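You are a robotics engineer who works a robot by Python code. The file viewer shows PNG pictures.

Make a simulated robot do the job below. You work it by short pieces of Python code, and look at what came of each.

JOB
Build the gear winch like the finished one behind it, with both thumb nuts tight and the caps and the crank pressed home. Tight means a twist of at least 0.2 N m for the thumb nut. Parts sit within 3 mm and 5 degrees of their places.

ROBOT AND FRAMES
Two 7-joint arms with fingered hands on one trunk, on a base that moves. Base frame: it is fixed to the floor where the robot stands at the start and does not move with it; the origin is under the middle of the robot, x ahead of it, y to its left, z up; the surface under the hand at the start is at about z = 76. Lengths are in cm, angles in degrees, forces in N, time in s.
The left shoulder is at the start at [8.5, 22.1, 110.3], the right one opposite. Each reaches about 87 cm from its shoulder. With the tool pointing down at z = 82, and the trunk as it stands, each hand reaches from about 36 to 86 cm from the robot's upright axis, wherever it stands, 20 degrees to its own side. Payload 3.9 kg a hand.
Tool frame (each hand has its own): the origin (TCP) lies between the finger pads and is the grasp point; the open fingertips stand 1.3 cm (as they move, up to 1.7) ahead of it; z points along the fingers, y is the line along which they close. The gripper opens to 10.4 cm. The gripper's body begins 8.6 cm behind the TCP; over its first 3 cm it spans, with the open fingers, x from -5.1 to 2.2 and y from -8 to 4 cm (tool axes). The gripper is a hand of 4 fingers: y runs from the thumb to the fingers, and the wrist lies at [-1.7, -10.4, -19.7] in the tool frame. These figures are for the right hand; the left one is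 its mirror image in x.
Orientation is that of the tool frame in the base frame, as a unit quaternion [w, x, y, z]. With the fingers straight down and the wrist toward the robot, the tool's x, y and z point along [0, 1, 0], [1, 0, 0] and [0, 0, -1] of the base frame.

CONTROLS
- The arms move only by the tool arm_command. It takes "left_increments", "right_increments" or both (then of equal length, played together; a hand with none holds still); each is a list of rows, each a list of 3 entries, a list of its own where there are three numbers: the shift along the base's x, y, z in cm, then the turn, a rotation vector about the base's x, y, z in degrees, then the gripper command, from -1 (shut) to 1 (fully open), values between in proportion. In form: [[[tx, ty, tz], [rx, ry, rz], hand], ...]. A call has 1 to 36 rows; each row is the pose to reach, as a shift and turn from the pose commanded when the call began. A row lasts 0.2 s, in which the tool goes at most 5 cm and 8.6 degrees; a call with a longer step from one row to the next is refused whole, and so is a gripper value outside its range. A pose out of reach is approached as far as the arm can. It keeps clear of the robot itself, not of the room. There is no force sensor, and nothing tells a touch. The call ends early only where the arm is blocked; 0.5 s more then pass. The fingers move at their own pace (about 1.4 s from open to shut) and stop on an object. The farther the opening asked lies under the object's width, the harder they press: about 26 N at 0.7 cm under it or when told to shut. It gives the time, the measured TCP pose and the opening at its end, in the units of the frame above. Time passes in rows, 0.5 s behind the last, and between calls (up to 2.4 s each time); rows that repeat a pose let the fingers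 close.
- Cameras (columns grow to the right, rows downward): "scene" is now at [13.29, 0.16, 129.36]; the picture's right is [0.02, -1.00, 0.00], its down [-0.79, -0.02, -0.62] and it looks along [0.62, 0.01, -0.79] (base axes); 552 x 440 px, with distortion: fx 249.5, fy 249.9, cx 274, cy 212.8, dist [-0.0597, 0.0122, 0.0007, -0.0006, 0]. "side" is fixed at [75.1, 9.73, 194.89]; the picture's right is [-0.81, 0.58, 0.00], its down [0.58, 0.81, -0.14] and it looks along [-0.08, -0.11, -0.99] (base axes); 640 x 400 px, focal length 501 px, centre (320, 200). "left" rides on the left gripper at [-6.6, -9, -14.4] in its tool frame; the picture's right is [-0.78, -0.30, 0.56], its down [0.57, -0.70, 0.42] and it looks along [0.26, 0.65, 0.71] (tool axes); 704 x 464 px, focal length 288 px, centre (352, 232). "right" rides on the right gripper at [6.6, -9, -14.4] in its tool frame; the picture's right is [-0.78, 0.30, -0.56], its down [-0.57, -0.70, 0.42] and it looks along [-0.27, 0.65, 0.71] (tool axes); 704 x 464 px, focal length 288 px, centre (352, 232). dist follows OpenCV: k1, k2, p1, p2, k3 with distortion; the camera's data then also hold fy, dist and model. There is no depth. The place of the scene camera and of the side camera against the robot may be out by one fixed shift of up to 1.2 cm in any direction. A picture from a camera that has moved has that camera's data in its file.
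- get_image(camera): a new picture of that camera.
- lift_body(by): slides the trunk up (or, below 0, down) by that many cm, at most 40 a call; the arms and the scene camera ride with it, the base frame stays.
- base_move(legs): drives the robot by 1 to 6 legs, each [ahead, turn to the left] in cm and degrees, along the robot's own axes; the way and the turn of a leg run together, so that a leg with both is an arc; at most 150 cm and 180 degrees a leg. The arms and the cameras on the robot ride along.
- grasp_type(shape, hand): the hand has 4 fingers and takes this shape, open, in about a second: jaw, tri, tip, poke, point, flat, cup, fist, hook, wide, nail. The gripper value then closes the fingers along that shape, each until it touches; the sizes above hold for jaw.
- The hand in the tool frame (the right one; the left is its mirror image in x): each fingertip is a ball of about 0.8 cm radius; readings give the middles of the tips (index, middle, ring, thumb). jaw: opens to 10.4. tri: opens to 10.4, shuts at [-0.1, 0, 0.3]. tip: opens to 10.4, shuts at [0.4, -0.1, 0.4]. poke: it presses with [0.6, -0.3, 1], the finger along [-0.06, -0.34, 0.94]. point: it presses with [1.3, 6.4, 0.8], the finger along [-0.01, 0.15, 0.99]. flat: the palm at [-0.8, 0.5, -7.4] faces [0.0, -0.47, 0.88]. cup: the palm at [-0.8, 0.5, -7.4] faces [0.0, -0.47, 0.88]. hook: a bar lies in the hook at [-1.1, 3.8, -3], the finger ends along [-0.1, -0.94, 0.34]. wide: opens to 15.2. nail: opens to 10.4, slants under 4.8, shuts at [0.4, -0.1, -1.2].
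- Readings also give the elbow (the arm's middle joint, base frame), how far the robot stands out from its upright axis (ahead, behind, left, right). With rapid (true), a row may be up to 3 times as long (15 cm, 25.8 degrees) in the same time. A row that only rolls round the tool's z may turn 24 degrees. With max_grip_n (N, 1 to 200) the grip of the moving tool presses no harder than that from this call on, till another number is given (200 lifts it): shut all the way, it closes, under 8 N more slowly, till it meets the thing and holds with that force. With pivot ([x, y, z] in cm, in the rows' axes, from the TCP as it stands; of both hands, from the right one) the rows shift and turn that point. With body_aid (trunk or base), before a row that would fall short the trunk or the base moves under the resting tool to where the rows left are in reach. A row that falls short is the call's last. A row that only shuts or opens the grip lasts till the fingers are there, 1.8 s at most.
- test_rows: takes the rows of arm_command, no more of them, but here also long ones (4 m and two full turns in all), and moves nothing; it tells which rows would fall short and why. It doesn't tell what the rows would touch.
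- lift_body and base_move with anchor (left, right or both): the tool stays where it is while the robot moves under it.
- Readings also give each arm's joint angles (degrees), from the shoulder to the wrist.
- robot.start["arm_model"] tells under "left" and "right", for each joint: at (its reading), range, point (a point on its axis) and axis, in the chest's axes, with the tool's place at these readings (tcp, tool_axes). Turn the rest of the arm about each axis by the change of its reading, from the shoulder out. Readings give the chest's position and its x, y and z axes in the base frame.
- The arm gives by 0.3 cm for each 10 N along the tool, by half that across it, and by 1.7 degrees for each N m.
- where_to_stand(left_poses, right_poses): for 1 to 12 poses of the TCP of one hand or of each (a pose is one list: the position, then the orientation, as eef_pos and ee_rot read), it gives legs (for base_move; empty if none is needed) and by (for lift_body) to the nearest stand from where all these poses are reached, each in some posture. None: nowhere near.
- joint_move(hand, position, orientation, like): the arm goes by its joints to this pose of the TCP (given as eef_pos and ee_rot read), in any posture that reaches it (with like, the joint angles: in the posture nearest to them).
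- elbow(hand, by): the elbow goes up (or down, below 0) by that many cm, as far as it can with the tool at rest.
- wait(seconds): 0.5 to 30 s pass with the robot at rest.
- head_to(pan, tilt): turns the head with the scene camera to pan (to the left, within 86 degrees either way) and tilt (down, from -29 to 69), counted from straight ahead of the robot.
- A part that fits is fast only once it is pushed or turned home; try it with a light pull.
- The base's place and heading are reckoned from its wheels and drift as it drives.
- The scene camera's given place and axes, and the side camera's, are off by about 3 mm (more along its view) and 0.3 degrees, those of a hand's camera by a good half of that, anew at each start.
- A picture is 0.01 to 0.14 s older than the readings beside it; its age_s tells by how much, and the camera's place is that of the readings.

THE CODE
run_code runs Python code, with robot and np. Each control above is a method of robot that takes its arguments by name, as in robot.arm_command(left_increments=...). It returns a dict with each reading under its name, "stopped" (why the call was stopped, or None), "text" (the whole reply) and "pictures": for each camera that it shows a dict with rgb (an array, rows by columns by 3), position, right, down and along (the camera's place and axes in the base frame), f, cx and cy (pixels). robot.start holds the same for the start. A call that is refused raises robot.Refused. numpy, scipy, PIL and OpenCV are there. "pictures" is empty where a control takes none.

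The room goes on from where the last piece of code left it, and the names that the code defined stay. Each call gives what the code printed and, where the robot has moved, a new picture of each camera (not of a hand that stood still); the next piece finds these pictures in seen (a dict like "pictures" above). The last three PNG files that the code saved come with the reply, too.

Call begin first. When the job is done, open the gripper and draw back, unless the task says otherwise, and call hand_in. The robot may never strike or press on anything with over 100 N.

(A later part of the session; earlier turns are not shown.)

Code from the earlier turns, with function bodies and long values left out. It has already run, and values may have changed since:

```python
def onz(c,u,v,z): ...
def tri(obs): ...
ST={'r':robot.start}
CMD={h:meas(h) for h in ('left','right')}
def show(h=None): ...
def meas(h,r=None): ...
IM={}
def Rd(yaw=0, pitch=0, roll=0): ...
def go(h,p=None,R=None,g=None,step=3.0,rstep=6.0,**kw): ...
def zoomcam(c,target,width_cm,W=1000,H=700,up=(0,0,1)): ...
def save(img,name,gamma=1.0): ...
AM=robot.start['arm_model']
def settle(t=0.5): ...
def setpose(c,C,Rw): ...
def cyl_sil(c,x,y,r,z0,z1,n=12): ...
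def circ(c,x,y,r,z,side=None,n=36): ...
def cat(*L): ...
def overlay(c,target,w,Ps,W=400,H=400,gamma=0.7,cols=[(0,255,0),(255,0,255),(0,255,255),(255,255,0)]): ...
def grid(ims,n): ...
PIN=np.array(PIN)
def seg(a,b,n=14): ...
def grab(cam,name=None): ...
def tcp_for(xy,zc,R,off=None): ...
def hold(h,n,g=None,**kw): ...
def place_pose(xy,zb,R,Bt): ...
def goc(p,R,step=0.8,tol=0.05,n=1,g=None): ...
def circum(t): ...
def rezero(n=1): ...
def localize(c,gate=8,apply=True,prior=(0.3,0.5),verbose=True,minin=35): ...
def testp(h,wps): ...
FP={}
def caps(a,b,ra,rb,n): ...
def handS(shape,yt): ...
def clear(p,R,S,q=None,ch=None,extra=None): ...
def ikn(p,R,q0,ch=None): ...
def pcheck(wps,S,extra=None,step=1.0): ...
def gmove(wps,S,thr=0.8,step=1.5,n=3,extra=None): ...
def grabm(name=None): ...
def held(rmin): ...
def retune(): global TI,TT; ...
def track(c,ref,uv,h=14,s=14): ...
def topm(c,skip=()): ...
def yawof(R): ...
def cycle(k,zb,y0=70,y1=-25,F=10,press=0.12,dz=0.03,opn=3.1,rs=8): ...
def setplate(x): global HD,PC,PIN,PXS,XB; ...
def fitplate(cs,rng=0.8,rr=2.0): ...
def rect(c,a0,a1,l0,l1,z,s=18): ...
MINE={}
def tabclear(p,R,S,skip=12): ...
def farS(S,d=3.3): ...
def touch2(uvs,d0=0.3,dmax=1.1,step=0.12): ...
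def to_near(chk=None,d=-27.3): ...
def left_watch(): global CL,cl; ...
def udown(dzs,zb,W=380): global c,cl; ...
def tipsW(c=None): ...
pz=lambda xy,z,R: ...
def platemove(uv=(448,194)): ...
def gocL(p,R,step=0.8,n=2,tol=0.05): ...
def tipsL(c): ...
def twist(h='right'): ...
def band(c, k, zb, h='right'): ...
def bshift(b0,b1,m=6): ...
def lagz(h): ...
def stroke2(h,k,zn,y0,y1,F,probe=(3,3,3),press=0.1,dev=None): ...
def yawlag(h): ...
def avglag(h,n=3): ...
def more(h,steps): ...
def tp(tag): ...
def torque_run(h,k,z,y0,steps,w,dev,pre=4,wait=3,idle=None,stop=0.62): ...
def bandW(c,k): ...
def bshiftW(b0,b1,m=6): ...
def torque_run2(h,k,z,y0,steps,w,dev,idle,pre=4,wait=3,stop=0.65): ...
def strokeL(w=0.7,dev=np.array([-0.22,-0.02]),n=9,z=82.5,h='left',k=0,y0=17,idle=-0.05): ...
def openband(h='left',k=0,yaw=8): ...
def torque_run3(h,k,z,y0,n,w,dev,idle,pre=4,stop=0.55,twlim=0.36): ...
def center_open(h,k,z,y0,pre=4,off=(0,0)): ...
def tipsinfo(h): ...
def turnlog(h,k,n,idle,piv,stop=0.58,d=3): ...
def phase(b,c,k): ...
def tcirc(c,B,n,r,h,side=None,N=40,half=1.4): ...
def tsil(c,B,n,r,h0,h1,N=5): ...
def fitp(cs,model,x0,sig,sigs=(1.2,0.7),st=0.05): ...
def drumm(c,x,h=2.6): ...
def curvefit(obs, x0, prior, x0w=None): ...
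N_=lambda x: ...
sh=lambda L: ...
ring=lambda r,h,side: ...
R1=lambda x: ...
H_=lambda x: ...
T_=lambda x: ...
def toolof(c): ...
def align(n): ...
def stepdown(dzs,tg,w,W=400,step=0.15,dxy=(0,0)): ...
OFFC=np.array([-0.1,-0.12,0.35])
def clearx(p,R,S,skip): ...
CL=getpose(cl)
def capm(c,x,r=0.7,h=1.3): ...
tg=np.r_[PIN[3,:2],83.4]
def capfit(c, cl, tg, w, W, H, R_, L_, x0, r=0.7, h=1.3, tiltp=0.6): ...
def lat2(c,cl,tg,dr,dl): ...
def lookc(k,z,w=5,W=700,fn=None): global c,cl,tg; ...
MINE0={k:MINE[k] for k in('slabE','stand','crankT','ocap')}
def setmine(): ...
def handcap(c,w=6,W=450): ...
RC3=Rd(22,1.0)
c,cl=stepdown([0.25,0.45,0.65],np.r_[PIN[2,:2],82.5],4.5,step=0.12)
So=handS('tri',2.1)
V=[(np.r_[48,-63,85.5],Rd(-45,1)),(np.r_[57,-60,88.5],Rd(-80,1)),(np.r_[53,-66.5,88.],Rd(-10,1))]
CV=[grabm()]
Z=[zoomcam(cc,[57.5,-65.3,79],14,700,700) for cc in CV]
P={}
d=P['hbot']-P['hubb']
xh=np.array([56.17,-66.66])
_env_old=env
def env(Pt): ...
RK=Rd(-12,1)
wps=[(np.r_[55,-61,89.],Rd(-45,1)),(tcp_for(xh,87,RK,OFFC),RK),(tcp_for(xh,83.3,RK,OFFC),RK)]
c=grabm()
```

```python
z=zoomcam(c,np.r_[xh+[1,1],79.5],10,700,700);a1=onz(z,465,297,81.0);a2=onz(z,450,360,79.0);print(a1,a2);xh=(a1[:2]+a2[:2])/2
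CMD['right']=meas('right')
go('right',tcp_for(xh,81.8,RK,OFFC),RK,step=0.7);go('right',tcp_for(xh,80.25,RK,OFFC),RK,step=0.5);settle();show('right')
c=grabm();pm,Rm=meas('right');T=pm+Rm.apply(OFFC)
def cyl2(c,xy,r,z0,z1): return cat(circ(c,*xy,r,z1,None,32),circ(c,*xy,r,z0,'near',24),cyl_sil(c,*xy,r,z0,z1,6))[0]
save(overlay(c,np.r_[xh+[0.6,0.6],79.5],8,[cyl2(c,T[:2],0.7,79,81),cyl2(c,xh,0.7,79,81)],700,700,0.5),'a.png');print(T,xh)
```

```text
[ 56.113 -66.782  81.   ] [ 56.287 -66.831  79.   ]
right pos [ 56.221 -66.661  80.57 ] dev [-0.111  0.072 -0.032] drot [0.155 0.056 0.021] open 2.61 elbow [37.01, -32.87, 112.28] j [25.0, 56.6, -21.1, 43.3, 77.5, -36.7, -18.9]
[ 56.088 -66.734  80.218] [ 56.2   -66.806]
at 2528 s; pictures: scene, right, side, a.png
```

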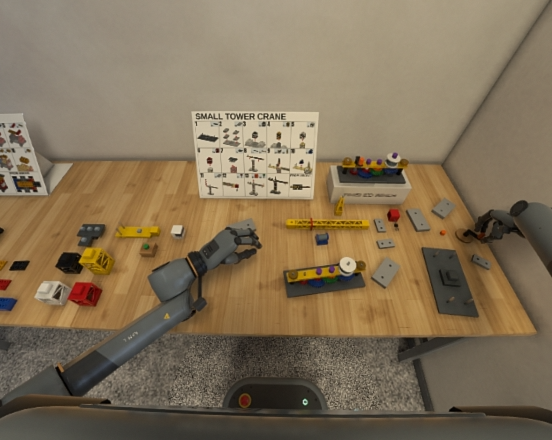

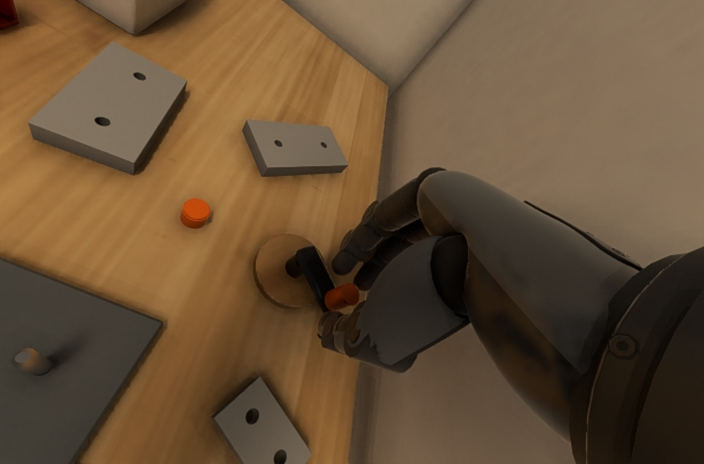

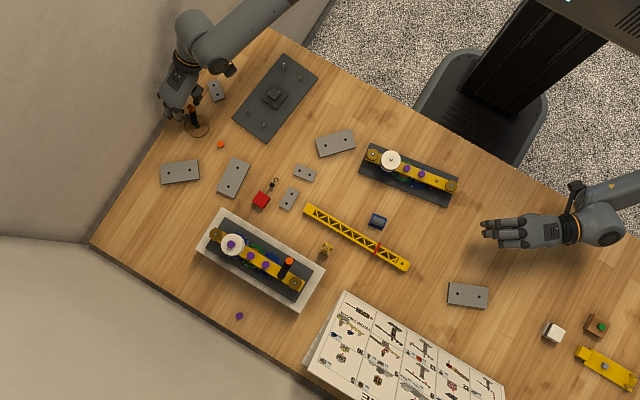

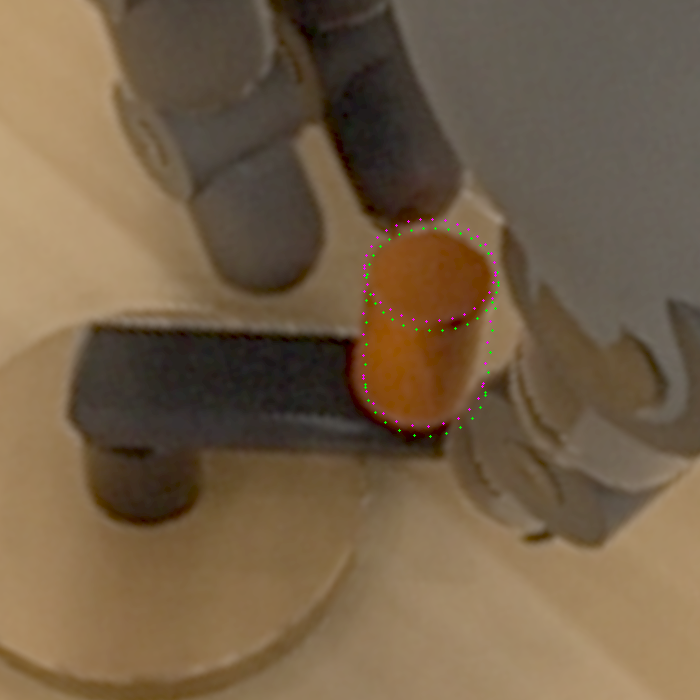

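```python
c0=grab('right');s0=grab('side')
hold('right',1,-1,max_grip_n=6);r=hold('right',4);print(r['right_opening'],r['right_fingertips'],circum(r['right_fingertips']))
ims=[];p0=CMD['right'][0].copy();tgk=np.r_[xh+[1.5,1.5],78.8]
for dz in (0,0.4,0.9):
    if dz: go('right',p0+[0,0,dz],RK,step=0.15)
    c=grab('right');ims.append(overlay(c,tgk,10,[],450,450,0.5));print(dz,ST['r']['right_opening'],np.array(ST['r']['right_fingertips'])[[0,1,3]].tolist(),meas('right')[0]-CMD['right'][0])
save(np.hstack(ims),'a.png')
```

```text
0.65 [[0.69, 0.73, 0.35], [-1.07, 0.85, 0.44], [-3.02, -0.57, -5.98], [0.06, -1.43, 0.31]] (array([-0.255, -0.166]), np.float64(1.302518977318474))
0 0.65 [[0.69, 0.73, 0.35], [-1.07, 0.85, 0.44], [0.06, -1.43, 0.31]] [-0.133  0.049 -0.032]
0.4 0.64 [[0.69, 0.73, 0.35], [-1.07, 0.85, 0.44], [0.06, -1.43, 0.31]] [-0.17   0.11  -0.052]
0.9 0.64 [[0.69, 0.73, 0.35], [-1.07, 0.85, 0.44], [0.06, -1.43, 0.31]] [-0.021  0.217 -0.172]
at 2533 s; pictures: scene, right, side, a.png
```

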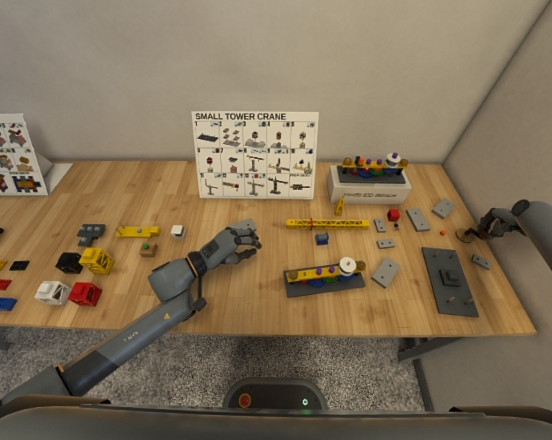

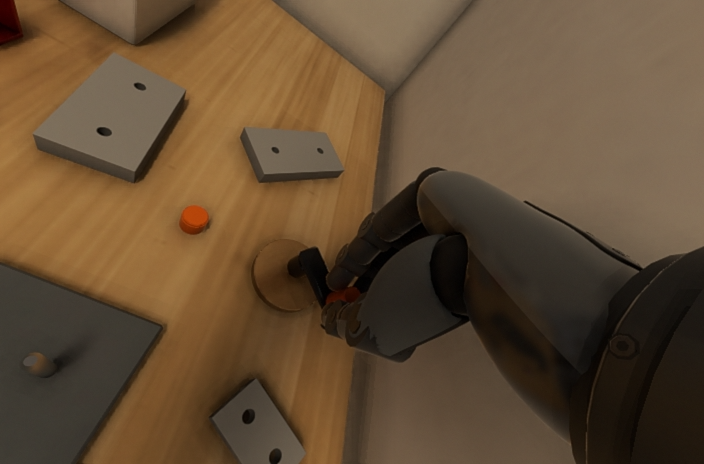

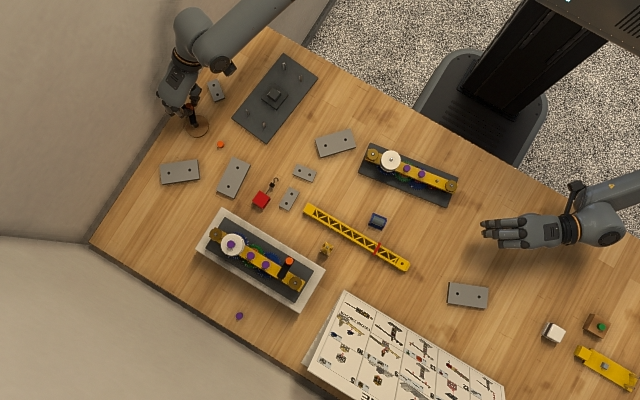

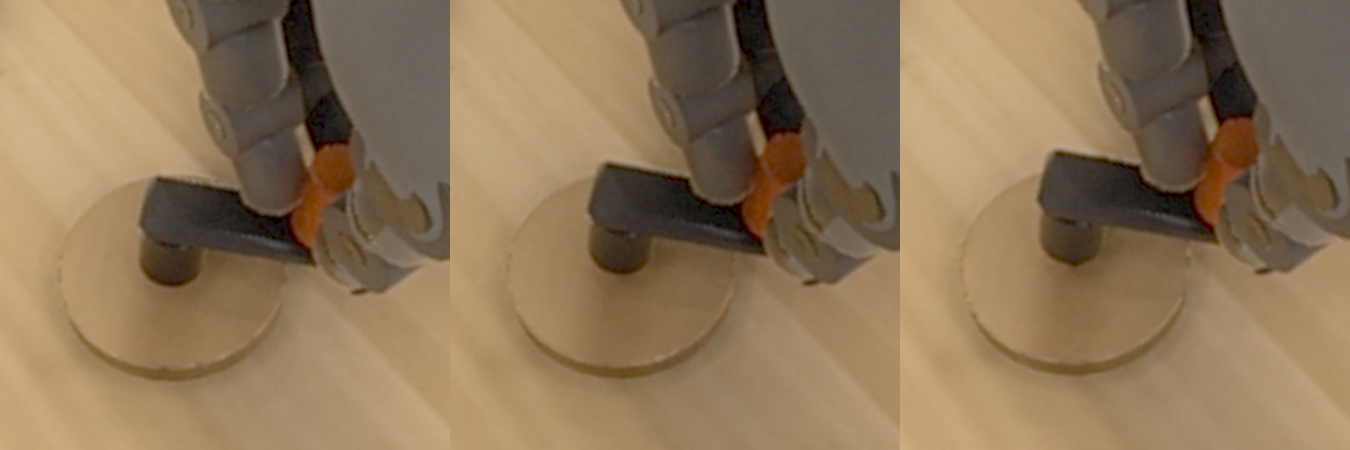

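```python
ims=[]
for dz in (1.5,2.2,3.4):
    go('right',p0+[0,0,dz],RK,step=0.2 if dz<3 else 0.5)
    c=grab('right');ims.append(overlay(c,tgk+[0,0,0.8],10,[],450,450,0.5));print(dz,ST['r']['right_opening'],np.array(ST['r']['right_fingertips'])[[0,1,3]].tolist(),meas('right')[0]-CMD['right'][0])
save(np.hstack(ims),'a.png');print(track(grab('side'),s0,(203,131),8,6))
```

```text
1.5 0.65 [[0.66, 0.93, 0.45], [-1.07, 0.85, 0.44], [0.08, -1.4, 0.21]] [-0.132  0.026 -0.072]
2.2 0.67 [[0.59, 0.74, 0.32], [-1.07, 0.85, 0.44], [-0.01, -1.4, 0.3]] [-0.185  0.172 -0.242]
3.4 0.67 [[0.59, 0.74, 0.32], [-1.07, 0.85, 0.44], [-0.01, -1.4, 0.3]] [-0.214  0.252 -0.152]
[ 0.17 -0.67]
at 2536 s; pictures: scene, right, side, a.png
```

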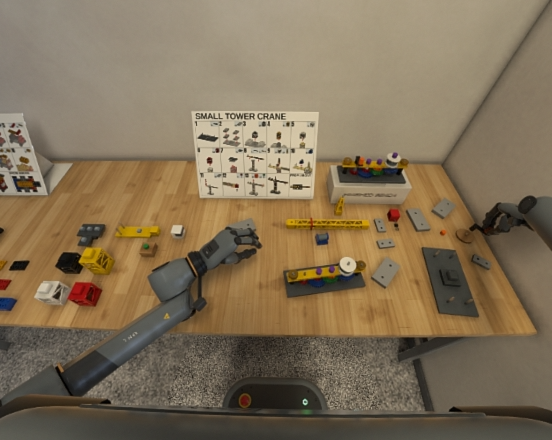

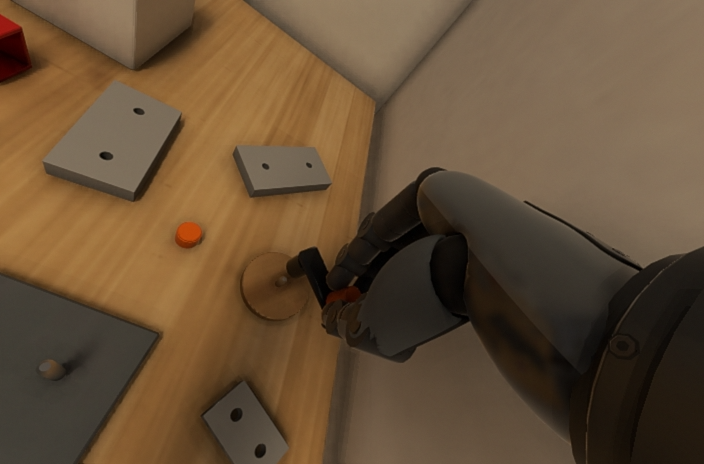

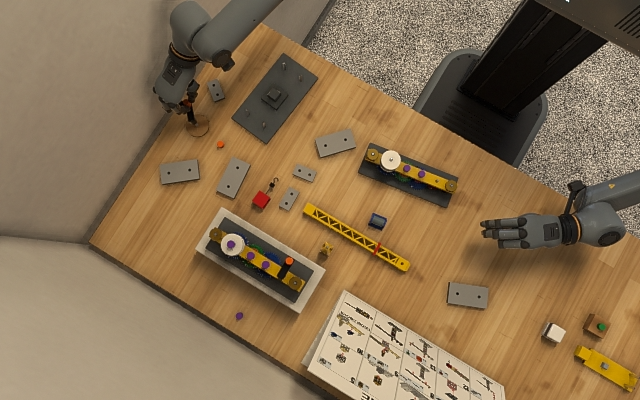

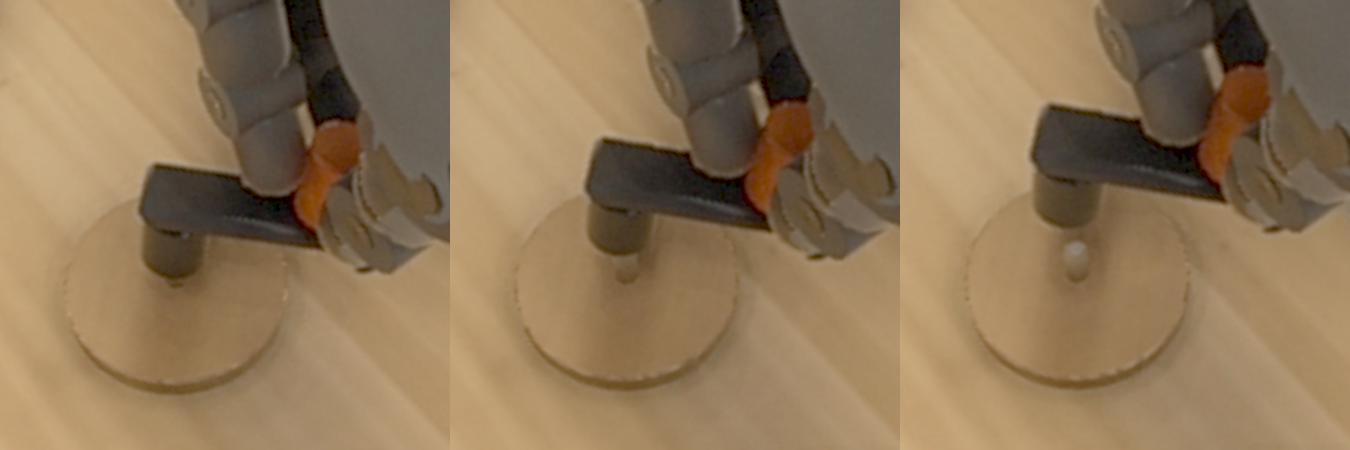

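```python
c=grab('right');z=zoomcam(c,tgk+[0,0,0.8],10,450,450);p,R=CMD['right']
zt=p[2]-0.35-1.25
a1=onz(z,1048-900,106,zt);a2=onz(z,1031-900,152,zt);print(a1,a2,(a1+a2)/2-(p+R.apply(OFFC)))
dh=(a1+a2)[:2]/2-(p+R.apply(OFFC))[:2];hdir=np.degrees(np.arctan2(dh[1],dh[0]));print(hdir,np.linalg.norm(dh))
BK=R.inv().apply(np.r_[R.apply(OFFC)[:2]+3.35*dh/np.linalg.norm(dh),-0.35-3.65]);print(BK)
S=handS('tri',1.5)
for yaw in (-12,-25,-35,-44):
    R_=Rd(yaw,1);pk=place_pose(PIN[1],83.3,R_,BK);q,e=ikn(pk,R_,[5,50,-45,135,0,-65,60]);print(yaw,pk.round(1),round(e,2),q.round(),testp('right',[(np.r_[48,-45,92],RK),(np.r_[45,-20,92],RK),(pk+[0,0,4],R_),(pk,R_)]))
print(AM['right']['range'])
```

```text
[ 59.57  -64.777  82.402] [ 58.848 -63.846  82.402] [ 3.01   2.495 -1.248]
39.65409496285791 3.9092858018894296
[2.527 1.894 4.034]
-12 [ 39.8 -10.2  87.3] 0.0 [  2.  35. -57. 129. -16. -89.  74.] every row is in reach
-25 [39.4 -9.6 87.3] 0.0 [  2.  28. -58. 125. -22. -99.  82.] every row is in reach
-35 [39.2 -9.  87.3] 0.0 [   3.   22.  -58.  121.  -25. -105.   88.] every row is in reach
-44 [39.1 -8.5 87.3] 0.0 [   3.   17.  -58.  118.  -27. -111.   93.] every row is in reach
[[-66.0, 170.0], [-23.0, 147.0], [-147.0, 147.0], [2.0, 144.0], [-164.0, 164.0], [-115.0, 115.0], [-172.0, 172.0]]
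at 2536 s; pictures: scene, side
```

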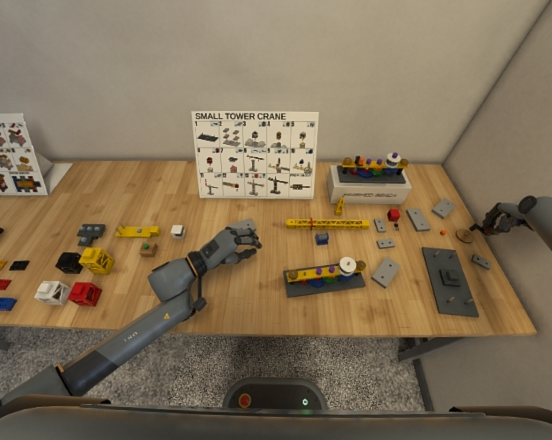

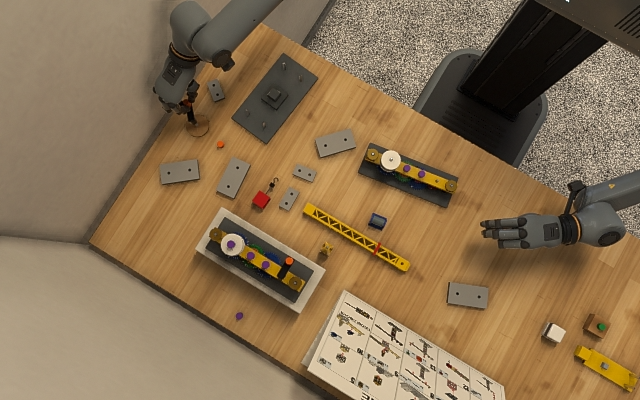

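```python
RK2=Rd(0,1)
SK=np.vstack([S,caps(BK-[0,0,0.6],BK-[0,0,2.0],0.8,0.8,3),caps(BK-[0,0,2.1],[-0.1,-0.1,1.9],0.8,0.8,4)])
p0=CMD['right'][0];gmove([(np.r_[p0[0]-1,p0[1]+2,88.],RK)],SK,thr=0.8,step=1.0,n=8);held(1.15)
gmove([(np.r_[48,-45,91.],Rd(-8,1))],SK,thr=1.0,step=1.2,n=10);held(1.15)
gmove([(np.r_[45,-25,93.],Rd(-3,1))],SK,thr=1.0,step=1.2,n=10);held(1.15)
gmove([(place_pose(PIN[1],87.0,RK2,BK),RK2)],SK,thr=0.8,step=1.0,n=10);held(1.15)
retune();rezero();show('right')
c=goc(place_pose(PIN[1],83.9,RK2,BK),RK2,step=0.6);held(1.15)
lookc(1,85.2,8,750,fn=lambda cc:[topm(cc)[0]])
```

```text
min clear 1.87 now (np.float64(3.7628476073323838), 'rwall', np.int64(40))
r 1.27 min clear 4.57 now (np.float64(8.244182973596393), 'cpins', np.int64(77))
r 1.29 min clear 4.68 now (np.float64(4.443120733076362), 'drum', np.int64(71))
r 1.32 min clear 3.07 now (np.float64(3.98046284697337), 'nut0', np.int64(71))
r 1.28 loc right inl 208 / 250 tcp dev [-0.311  0.38  -0.072] rot [ 0.092 -0.234 -0.135]
heading 25.04463120167123
loc right inl 211 / 254 tcp dev [-0.223  0.256 -0.022] rot [-0.048  0.012  0.001]
right pos [ 40.175 -10.494  90.93 ] dev [ 0.223 -0.256  0.022] drot [ 0.048 -0.012 -0.001] open 0.58 elbow [27.55, -32.25, 103.35] j [6.0, 44.1, -55.2, 137.2, -6.4, -85.2, 67.3]
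loc right inl 180 / 233 tcp dev [-0.027 -0.03  -0.061] rot [0.102 0.126 0.21 ]
loc right inl 177 / 225 tcp dev [-0.028 -0.072 -0.108] rot [0.101 0.125 0.19 ]
r 1.28 dev [ 0.29 -0.05 -0.02] tcp [ 40.59 -10.64  87.94] 0.58 [[0.67, 0.8, 0.41], [-1.07, 0.85, 0.44], [0.02, -1.38, 0.34]]
at 2552 s; pictures: scene, right, side, a.png
```

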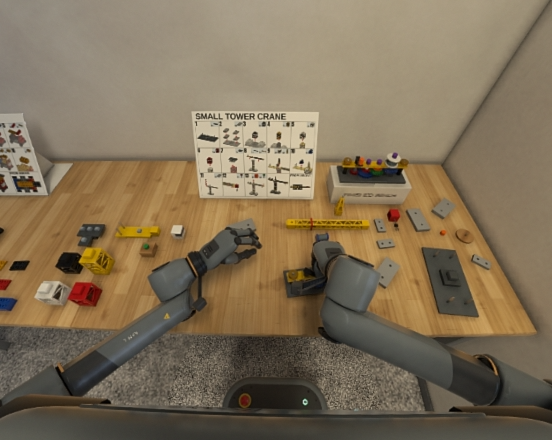

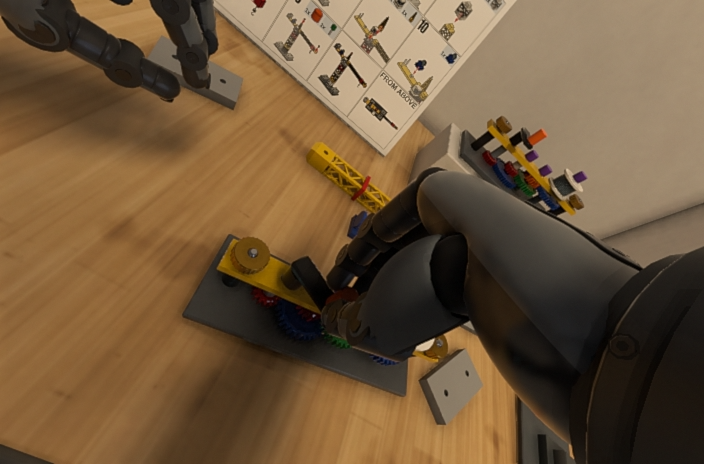

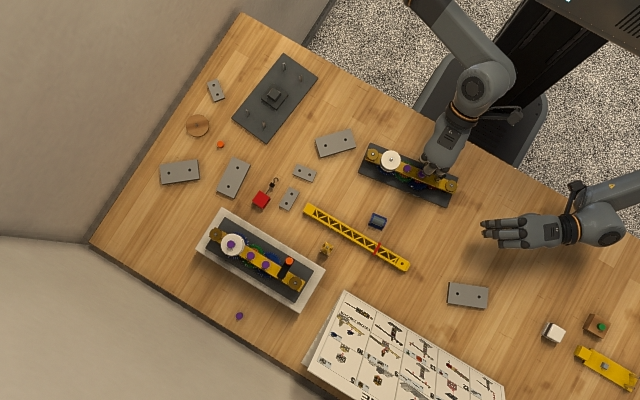

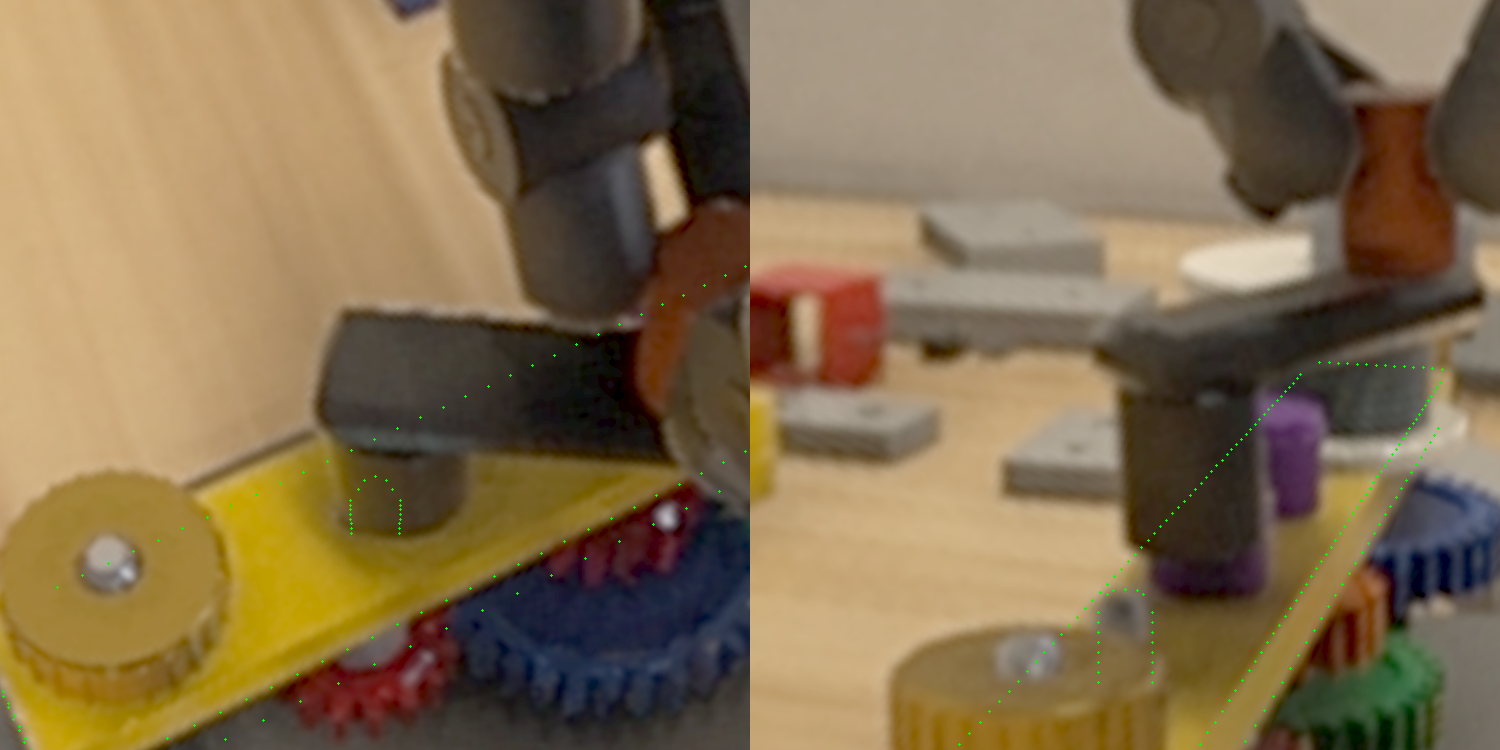

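```python
def lookn(k,z,w=5,W=700,fn=None,off=(0,0)):
    global c,cl,tg
    c=grab('right');o=localize(c,verbose=False);cl=grab('left');setpose(cl,*CL);tg=np.r_[PIN[k,:2]+off,z]
    print('dev',(toolof(c)[0]-CMD['right'][0]).round(2),'tcp',toolof(c)[0].round(2),ST['r']['right_opening'],np.array(ST['r']['right_fingertips'])[[0,1,3]].tolist())
    save(grid([overlay(cc,tg,w,fn(cc) if fn else [topm(cc)[0]],W,W,0.5) for cc in (c,cl)],2),'a.png')
go('right',CMD['right'][0]+[0.6,0,0.2],step=0.3)
lookn(1,85.0,8,750,off=np.array([-0.5,-0.8]))
```

```text
dev [ 0.01 -0.04 -0.15] tcp [ 40.91 -10.63  88.  ] 0.58 [[0.67, 0.8, 0.41], [-1.07, 0.85, 0.44], [0.02, -1.38, 0.34]]
at 2553 s; pictures: scene, right, side, a.png
```

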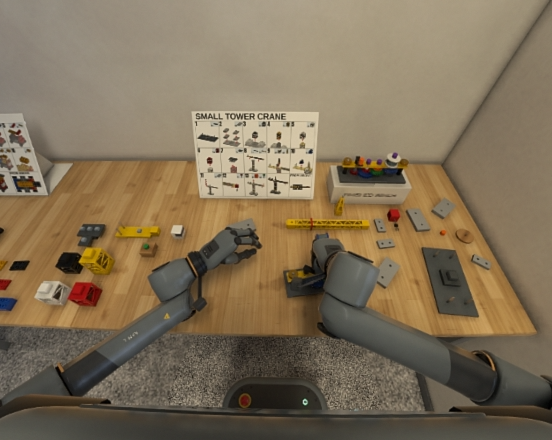

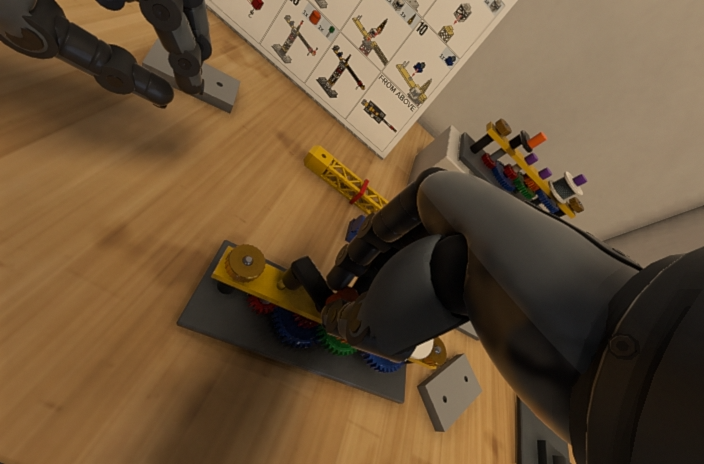

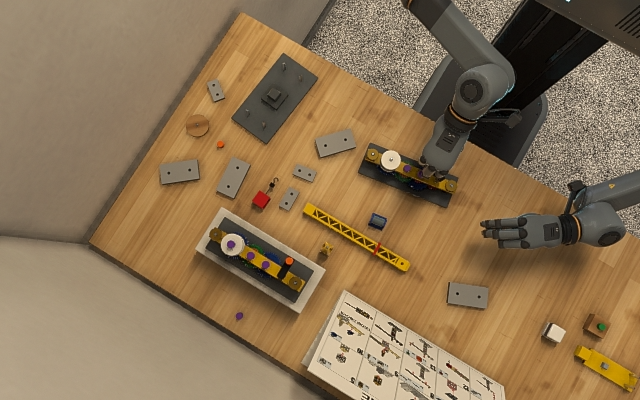

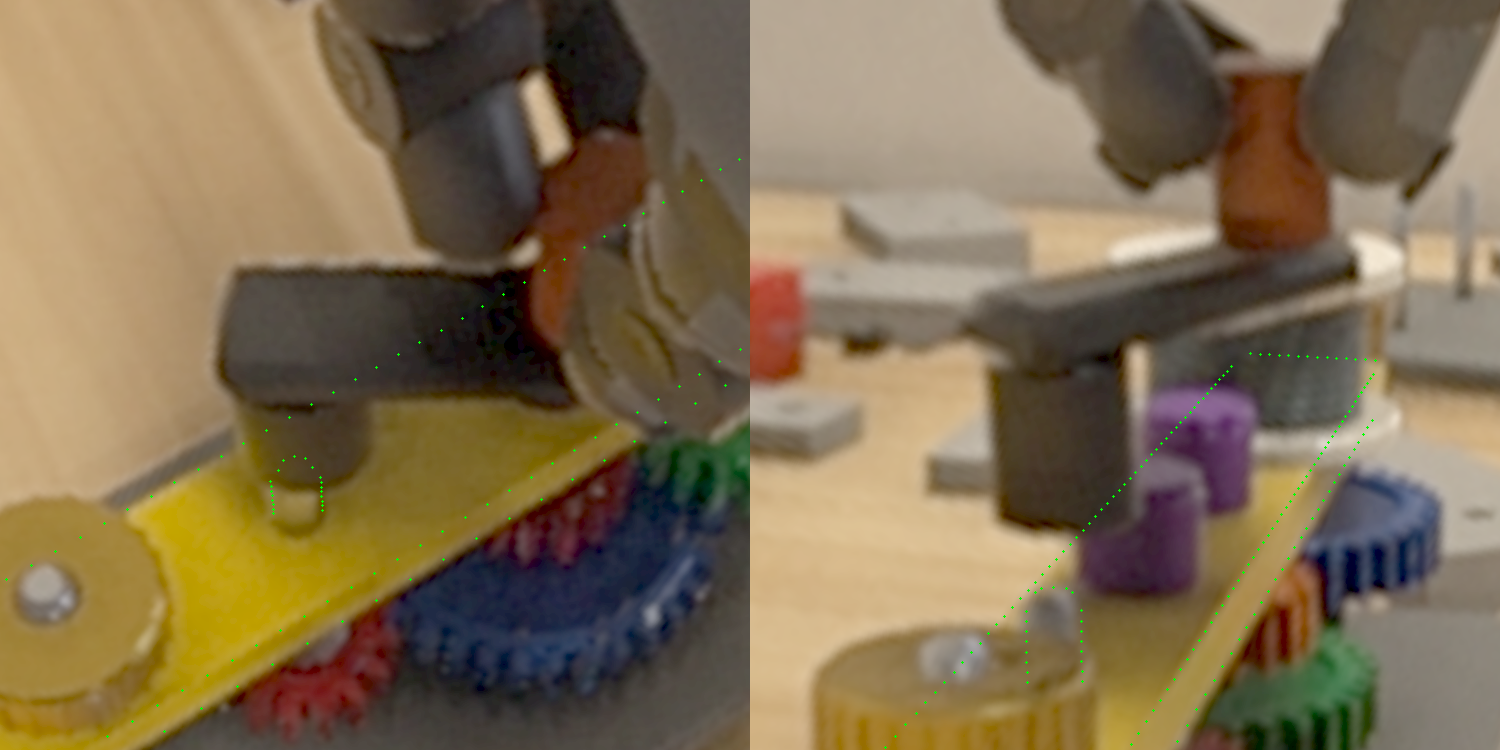

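```python
def crankF(x):
    n=np.array(N_(x));n/=np.linalg.norm(n);d=np.array([np.cos(np.radians(x[5]*10)),np.sin(np.radians(x[5]*10)),0]);d-=n*(d@n);d/=np.linalg.norm(d);return n,d,np.cross(n,d)
def crankm(c,x,rh=0.72,ha=2.35,L=3.4,rk=0.66,hk=2.0):
    if len(x)>6: rh,ha,L,rk,hk=x[6:11]
    n,d,e=crankF(x);B=x[:3];K=B+d*L+n*ha
    cs=[B+n*ha+d*a+e*b for a,b in((-0.62,-0.64),(-0.62,0.64),(L+0.62,0.64),(L+0.62,-0.64),(-0.62,-0.64))]
    return cat(tcirc(c,B,n,rh,0,'near',24,1.4),tsil(c,B,n,rh,0.1,1.9,8),tcirc(c,K,n,rk,hk,None,24),tcirc(c,K,n,rk,0,'near',24,1.4),tsil(c,K,n,rk,0.1,hk-0.1,6),*[seg(cs[i],cs[i+1],8 if i%2==0 else 16) for i in range(4)])
def crankfit(R_,L_,w,W,x0,prior):
    obs=[]
    def KK(x): n,d,e=crankF(x);return x[:3]+d*x[8]+n*x[7]
    def cor(x,a,b): n,d,e=crankF(x);return x[:3]+n*x[7]+d*a+e*b
    F={'bn':lambda z,x:tcirc(z,x[:3],N_(x),x[6],0,'near',120,1.9)[0],'sr':lambda z,x:tsil(z,x[:3],N_(x),x[6],-0.5,2.5)[0][:5],'sl':lambda z,x:tsil(z,x[:3],N_(x),x[6],-0.5,2.5)[0][5:],
       'kr':lambda z,x:tsil(z,KK(x),N_(x),x[9],-0.5,2.5)[0][:5],'kl':lambda z,x:tsil(z,KK(x),N_(x),x[9],-0.5,2.5)[0][5:],'ktn':lambda z,x:tcirc(z,KK(x),N_(x),x[9],x[10],'near',120,1.9)[0],'ktf':lambda z,x:tcirc(z,KK(x),N_(x),x[9],x[10],'far',120,1.9)[0],'kbn':lambda z,x:tcirc(z,KK(x),N_(x),x[9],0,'near',120,1.9)[0],
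       'c+':lambda z,x:[cor(x,-0.62,0.64)],'c-':lambda z,x:[cor(x,-0.62,-0.64)],'e+':lambda z,x:np.array([cor(x,-1,0.64),cor(x,4.5,0.64)]),'e-':lambda z,x:np.array([cor(x,-1,-0.64),cor(x,4.5,-0.64)])}
    for cc,D,off in((c,R_,0),(cl,L_,W)):
        z=zoomcam(cc,tg,w,W,W)
        for k,uv in D.items(): obs.append((z,F[k],[(u-off,v) for u,v in uv]))
    x=curvefit(obs,x0,prior);print(x,'tilt',np.degrees(x[3:5]/10),'dir',x[5]*10)
    save(grid([overlay(cc,tg,w,[crankm(cc,x)[0],topm(cc)[0]],W,W,0.5) for cc in (c,cl)],2),'a.png');return x
xk=crankfit({'sl':[(236,410),(245,455)],'sr':[(376,410),(372,450)],'bn':[(270,485),(305,492),(345,480)],'c+':[(238,268)],'c-':[(219,365)],'e+':[(400,270),(520,270)],'ktf':[(610,132)]},
  {'sl':[(988,375),(998,515)],'sr':[(1122,360),(1133,505)],'bn':[(1010,523),(1060,530),(1110,527)],'kl':[(1218,200),(1220,235)],'kr':[(1327,190),(1331,235)],'ktn':[(1265,72)],'kbn':[(1275,250)]},8,750,
  [*PIN[1,:2],83.6,0,0,24.3,0.72,2.35,3.4,0.66,2.0],np.array([1,1,1,2,2,3,.05,.1,.05,.05,.1]));print(PIN[1])
```

```text
res [ 0.   -0.01  0.09 -0.01  0.01 -0.    0.   -0.11 -0.    0.02 -0.01  0.02  0.02  0.01  0.02 -0.05 -0.   -0.05 -0.04 -0.02  0.04  0.01 -0.01 -0.01 -0.01  0.01
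 -0.09]
[42.083 -8.213 83.622  1.031  0.299 24.052  0.717  2.238  3.253  0.617  2.04 ] tilt [5.907 1.715] dir 240.52099127291706
[42.236 -8.09  82.75 ]
at 2553 s; pictures: a.png
```

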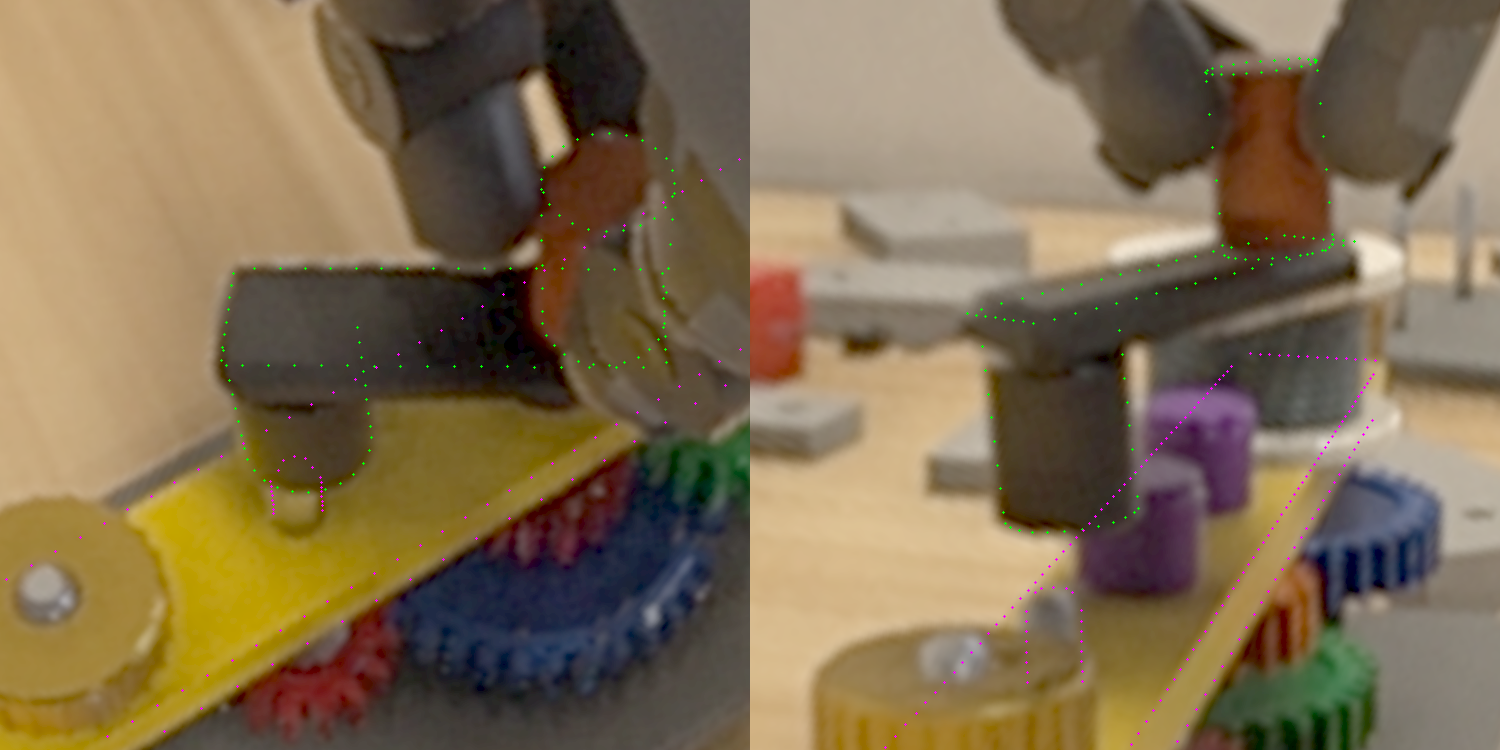

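```python
pt,Rt=toolof(c);BK=Rt.inv().apply(xk[:3]-pt);NK=Rt.inv().apply(N_(xk));DK=Rt.inv().apply(crankF(xk)[1]);RK3=align(RK2.apply(NK))*RK2
go('right',place_pose(PIN[1],83.7,RK3,BK),RK3,step=0.3,rstep=1.2)
c=goc(place_pose(PIN[1],83.25,RK3,BK),RK3,step=0.25);held(1.15)
def crank_pred(c):
    pt,Rt=toolof(c);n=Rt.apply(NK);d=Rt.apply(DK);return np.r_[pt+Rt.apply(BK),n[:2]/n[2]*10,(np.degrees(np.arctan2(d[1],d[0]))%360)/10,xk[6:]]
lookn(1,84.6,8,750,off=np.array([-0.5,-0.8]),fn=lambda cc:[crankm(cc,crank_pred(c))[0],topm(cc)[0]]);print(crank_pred(c))
```

```text
loc right inl 207 / 258 tcp dev [ 0.02  -0.128 -0.007] rot [0.11  0.211 0.154]
loc right inl 210 / 260 tcp dev [ 0.032 -0.13   0.005] rot [0.175 0.245 0.2  ]
r 1.28 dev [ 0.03 -0.13 -0.02] tcp [ 40.62 -10.64  87.4 ] 0.58 [[0.67, 0.8, 0.41], [-1.07, 0.85, 0.44], [0.02, -1.38, 0.34]]
[42.22  -8.085 83.241  0.037 -0.029 24.068  0.717  2.238  3.253  0.617  2.04 ]
at 2556 s; pictures: scene, right, side, a.png
```

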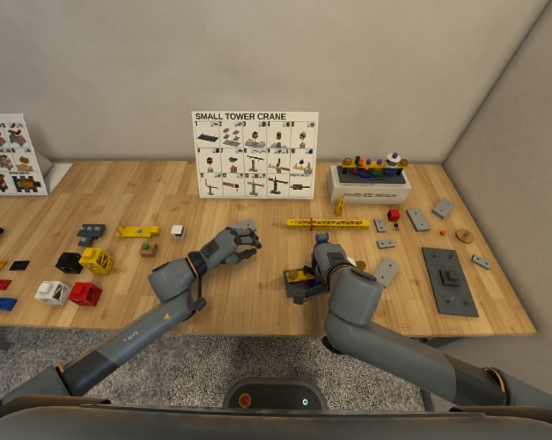

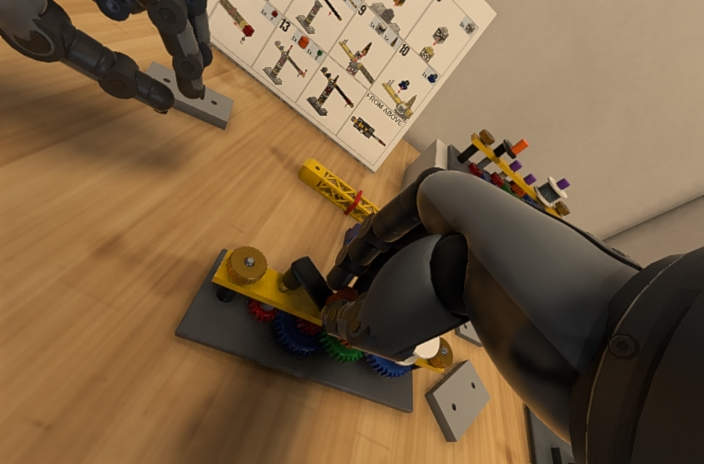

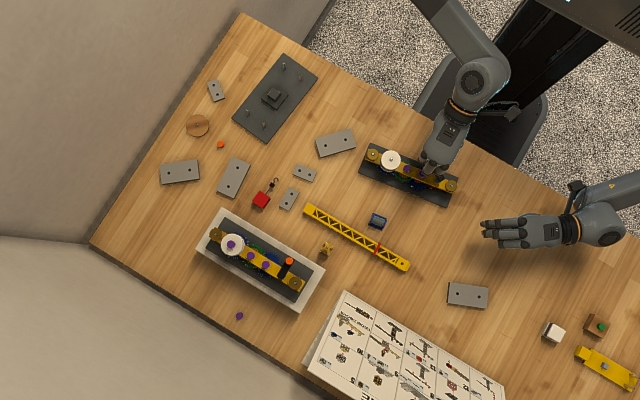

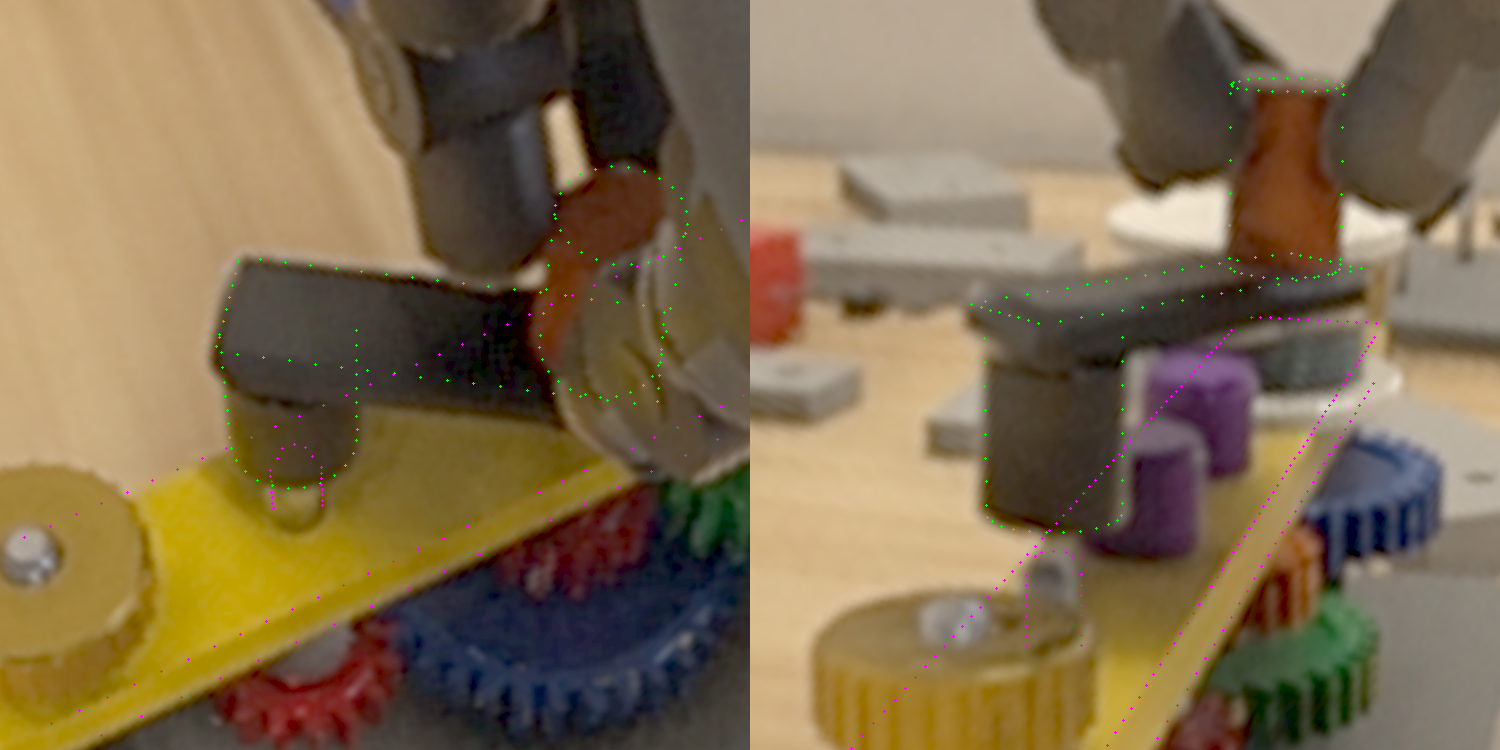

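```python
c,cl=stepdown([0.45,0.7,0.95],np.r_[PIN[1,:2]+[-0.4,-0.7],84.0],7,step=0.13,dxy=(0.0,-0.04))
```

```text
0.45 dev [-0.03 -0.07 -0.03] 0.58 [[0.67, 0.8, 0.41], [-1.07, 0.85, 0.44], [0.02, -1.38, 0.34]]
0.7 dev [ 0.02 -0.07 -0.01] 0.58 [[0.67, 0.8, 0.41], [-1.07, 0.85, 0.44], [0.02, -1.38, 0.34]]
0.95 dev [ 0.    0.03 -0.01] 0.71 [[0.67, 0.8, 0.41], [-1.07, 0.85, 0.44], [0.13, -1.39, 0.2]]
at 2558 s; pictures: scene, right, side, a.png
```

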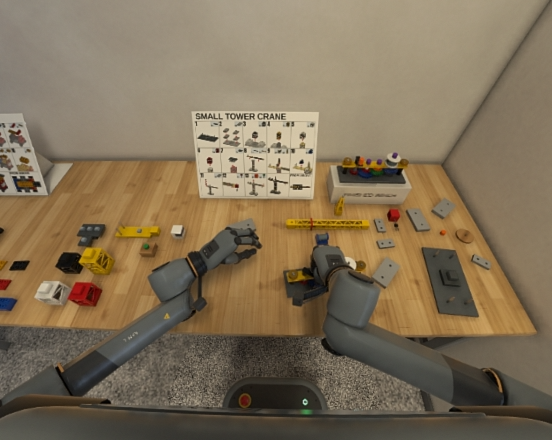

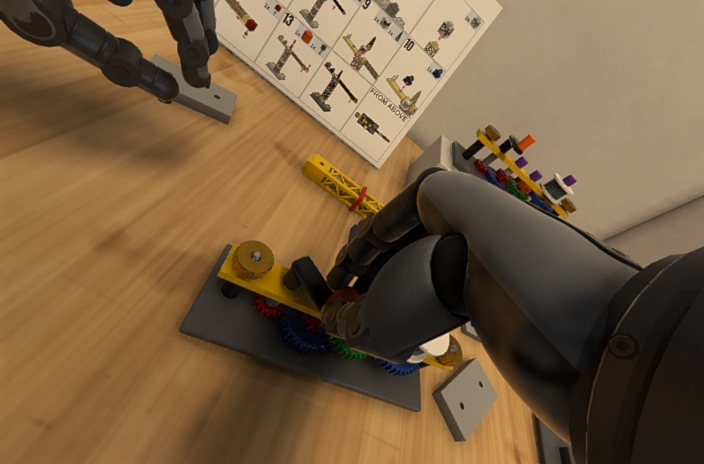

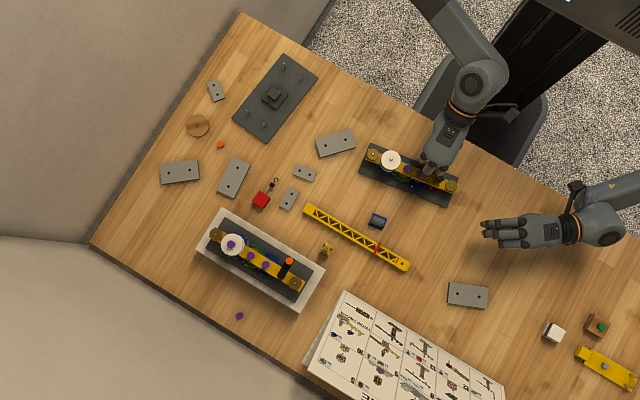

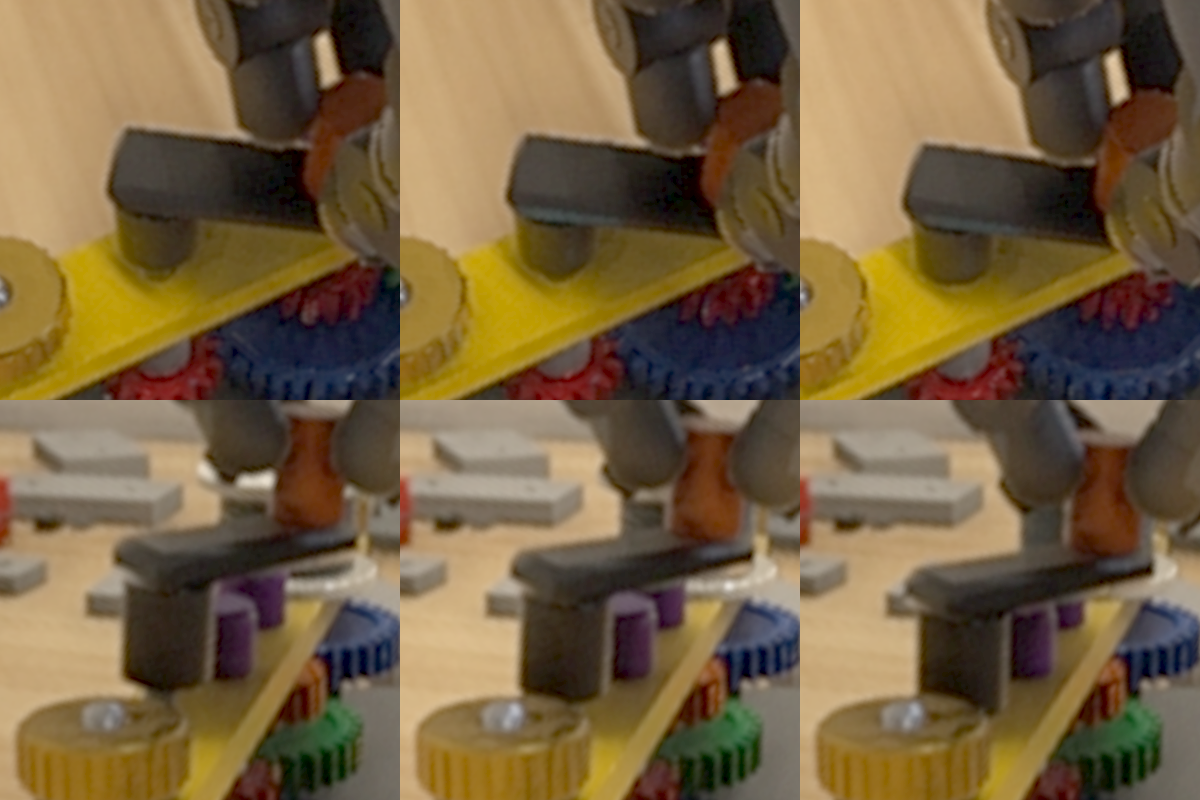

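```python
c,cl=stepdown([0.2,0.4,0.55],np.r_[PIN[1,:2]+[-0.4,-0.7],83.6],7,step=0.12)
print(crank_pred(c))
```

```text
0.2 dev [ 0.05 -0.08 -0.03] 0.7 [[0.67, 0.8, 0.41], [-1.07, 0.85, 0.44], [0.13, -1.39, 0.2]]
0.4 dev [-0.03 -0.06 -0.05] 0.61 [[0.67, 0.8, 0.41], [-1.07, 0.85, 0.44], [0.06, -1.39, 0.28]]
0.55 dev [ 0.01 -0.08 -0.05] 0.6 [[0.67, 0.8, 0.41], [-1.07, 0.85, 0.44], [0.06, -1.39, 0.28]]
[42.2   -8.074 81.713  0.039 -0.033 24.067  0.717  2.238  3.253  0.617  2.04 ]
at 2561 s; pictures: scene, right, side, a.png
```

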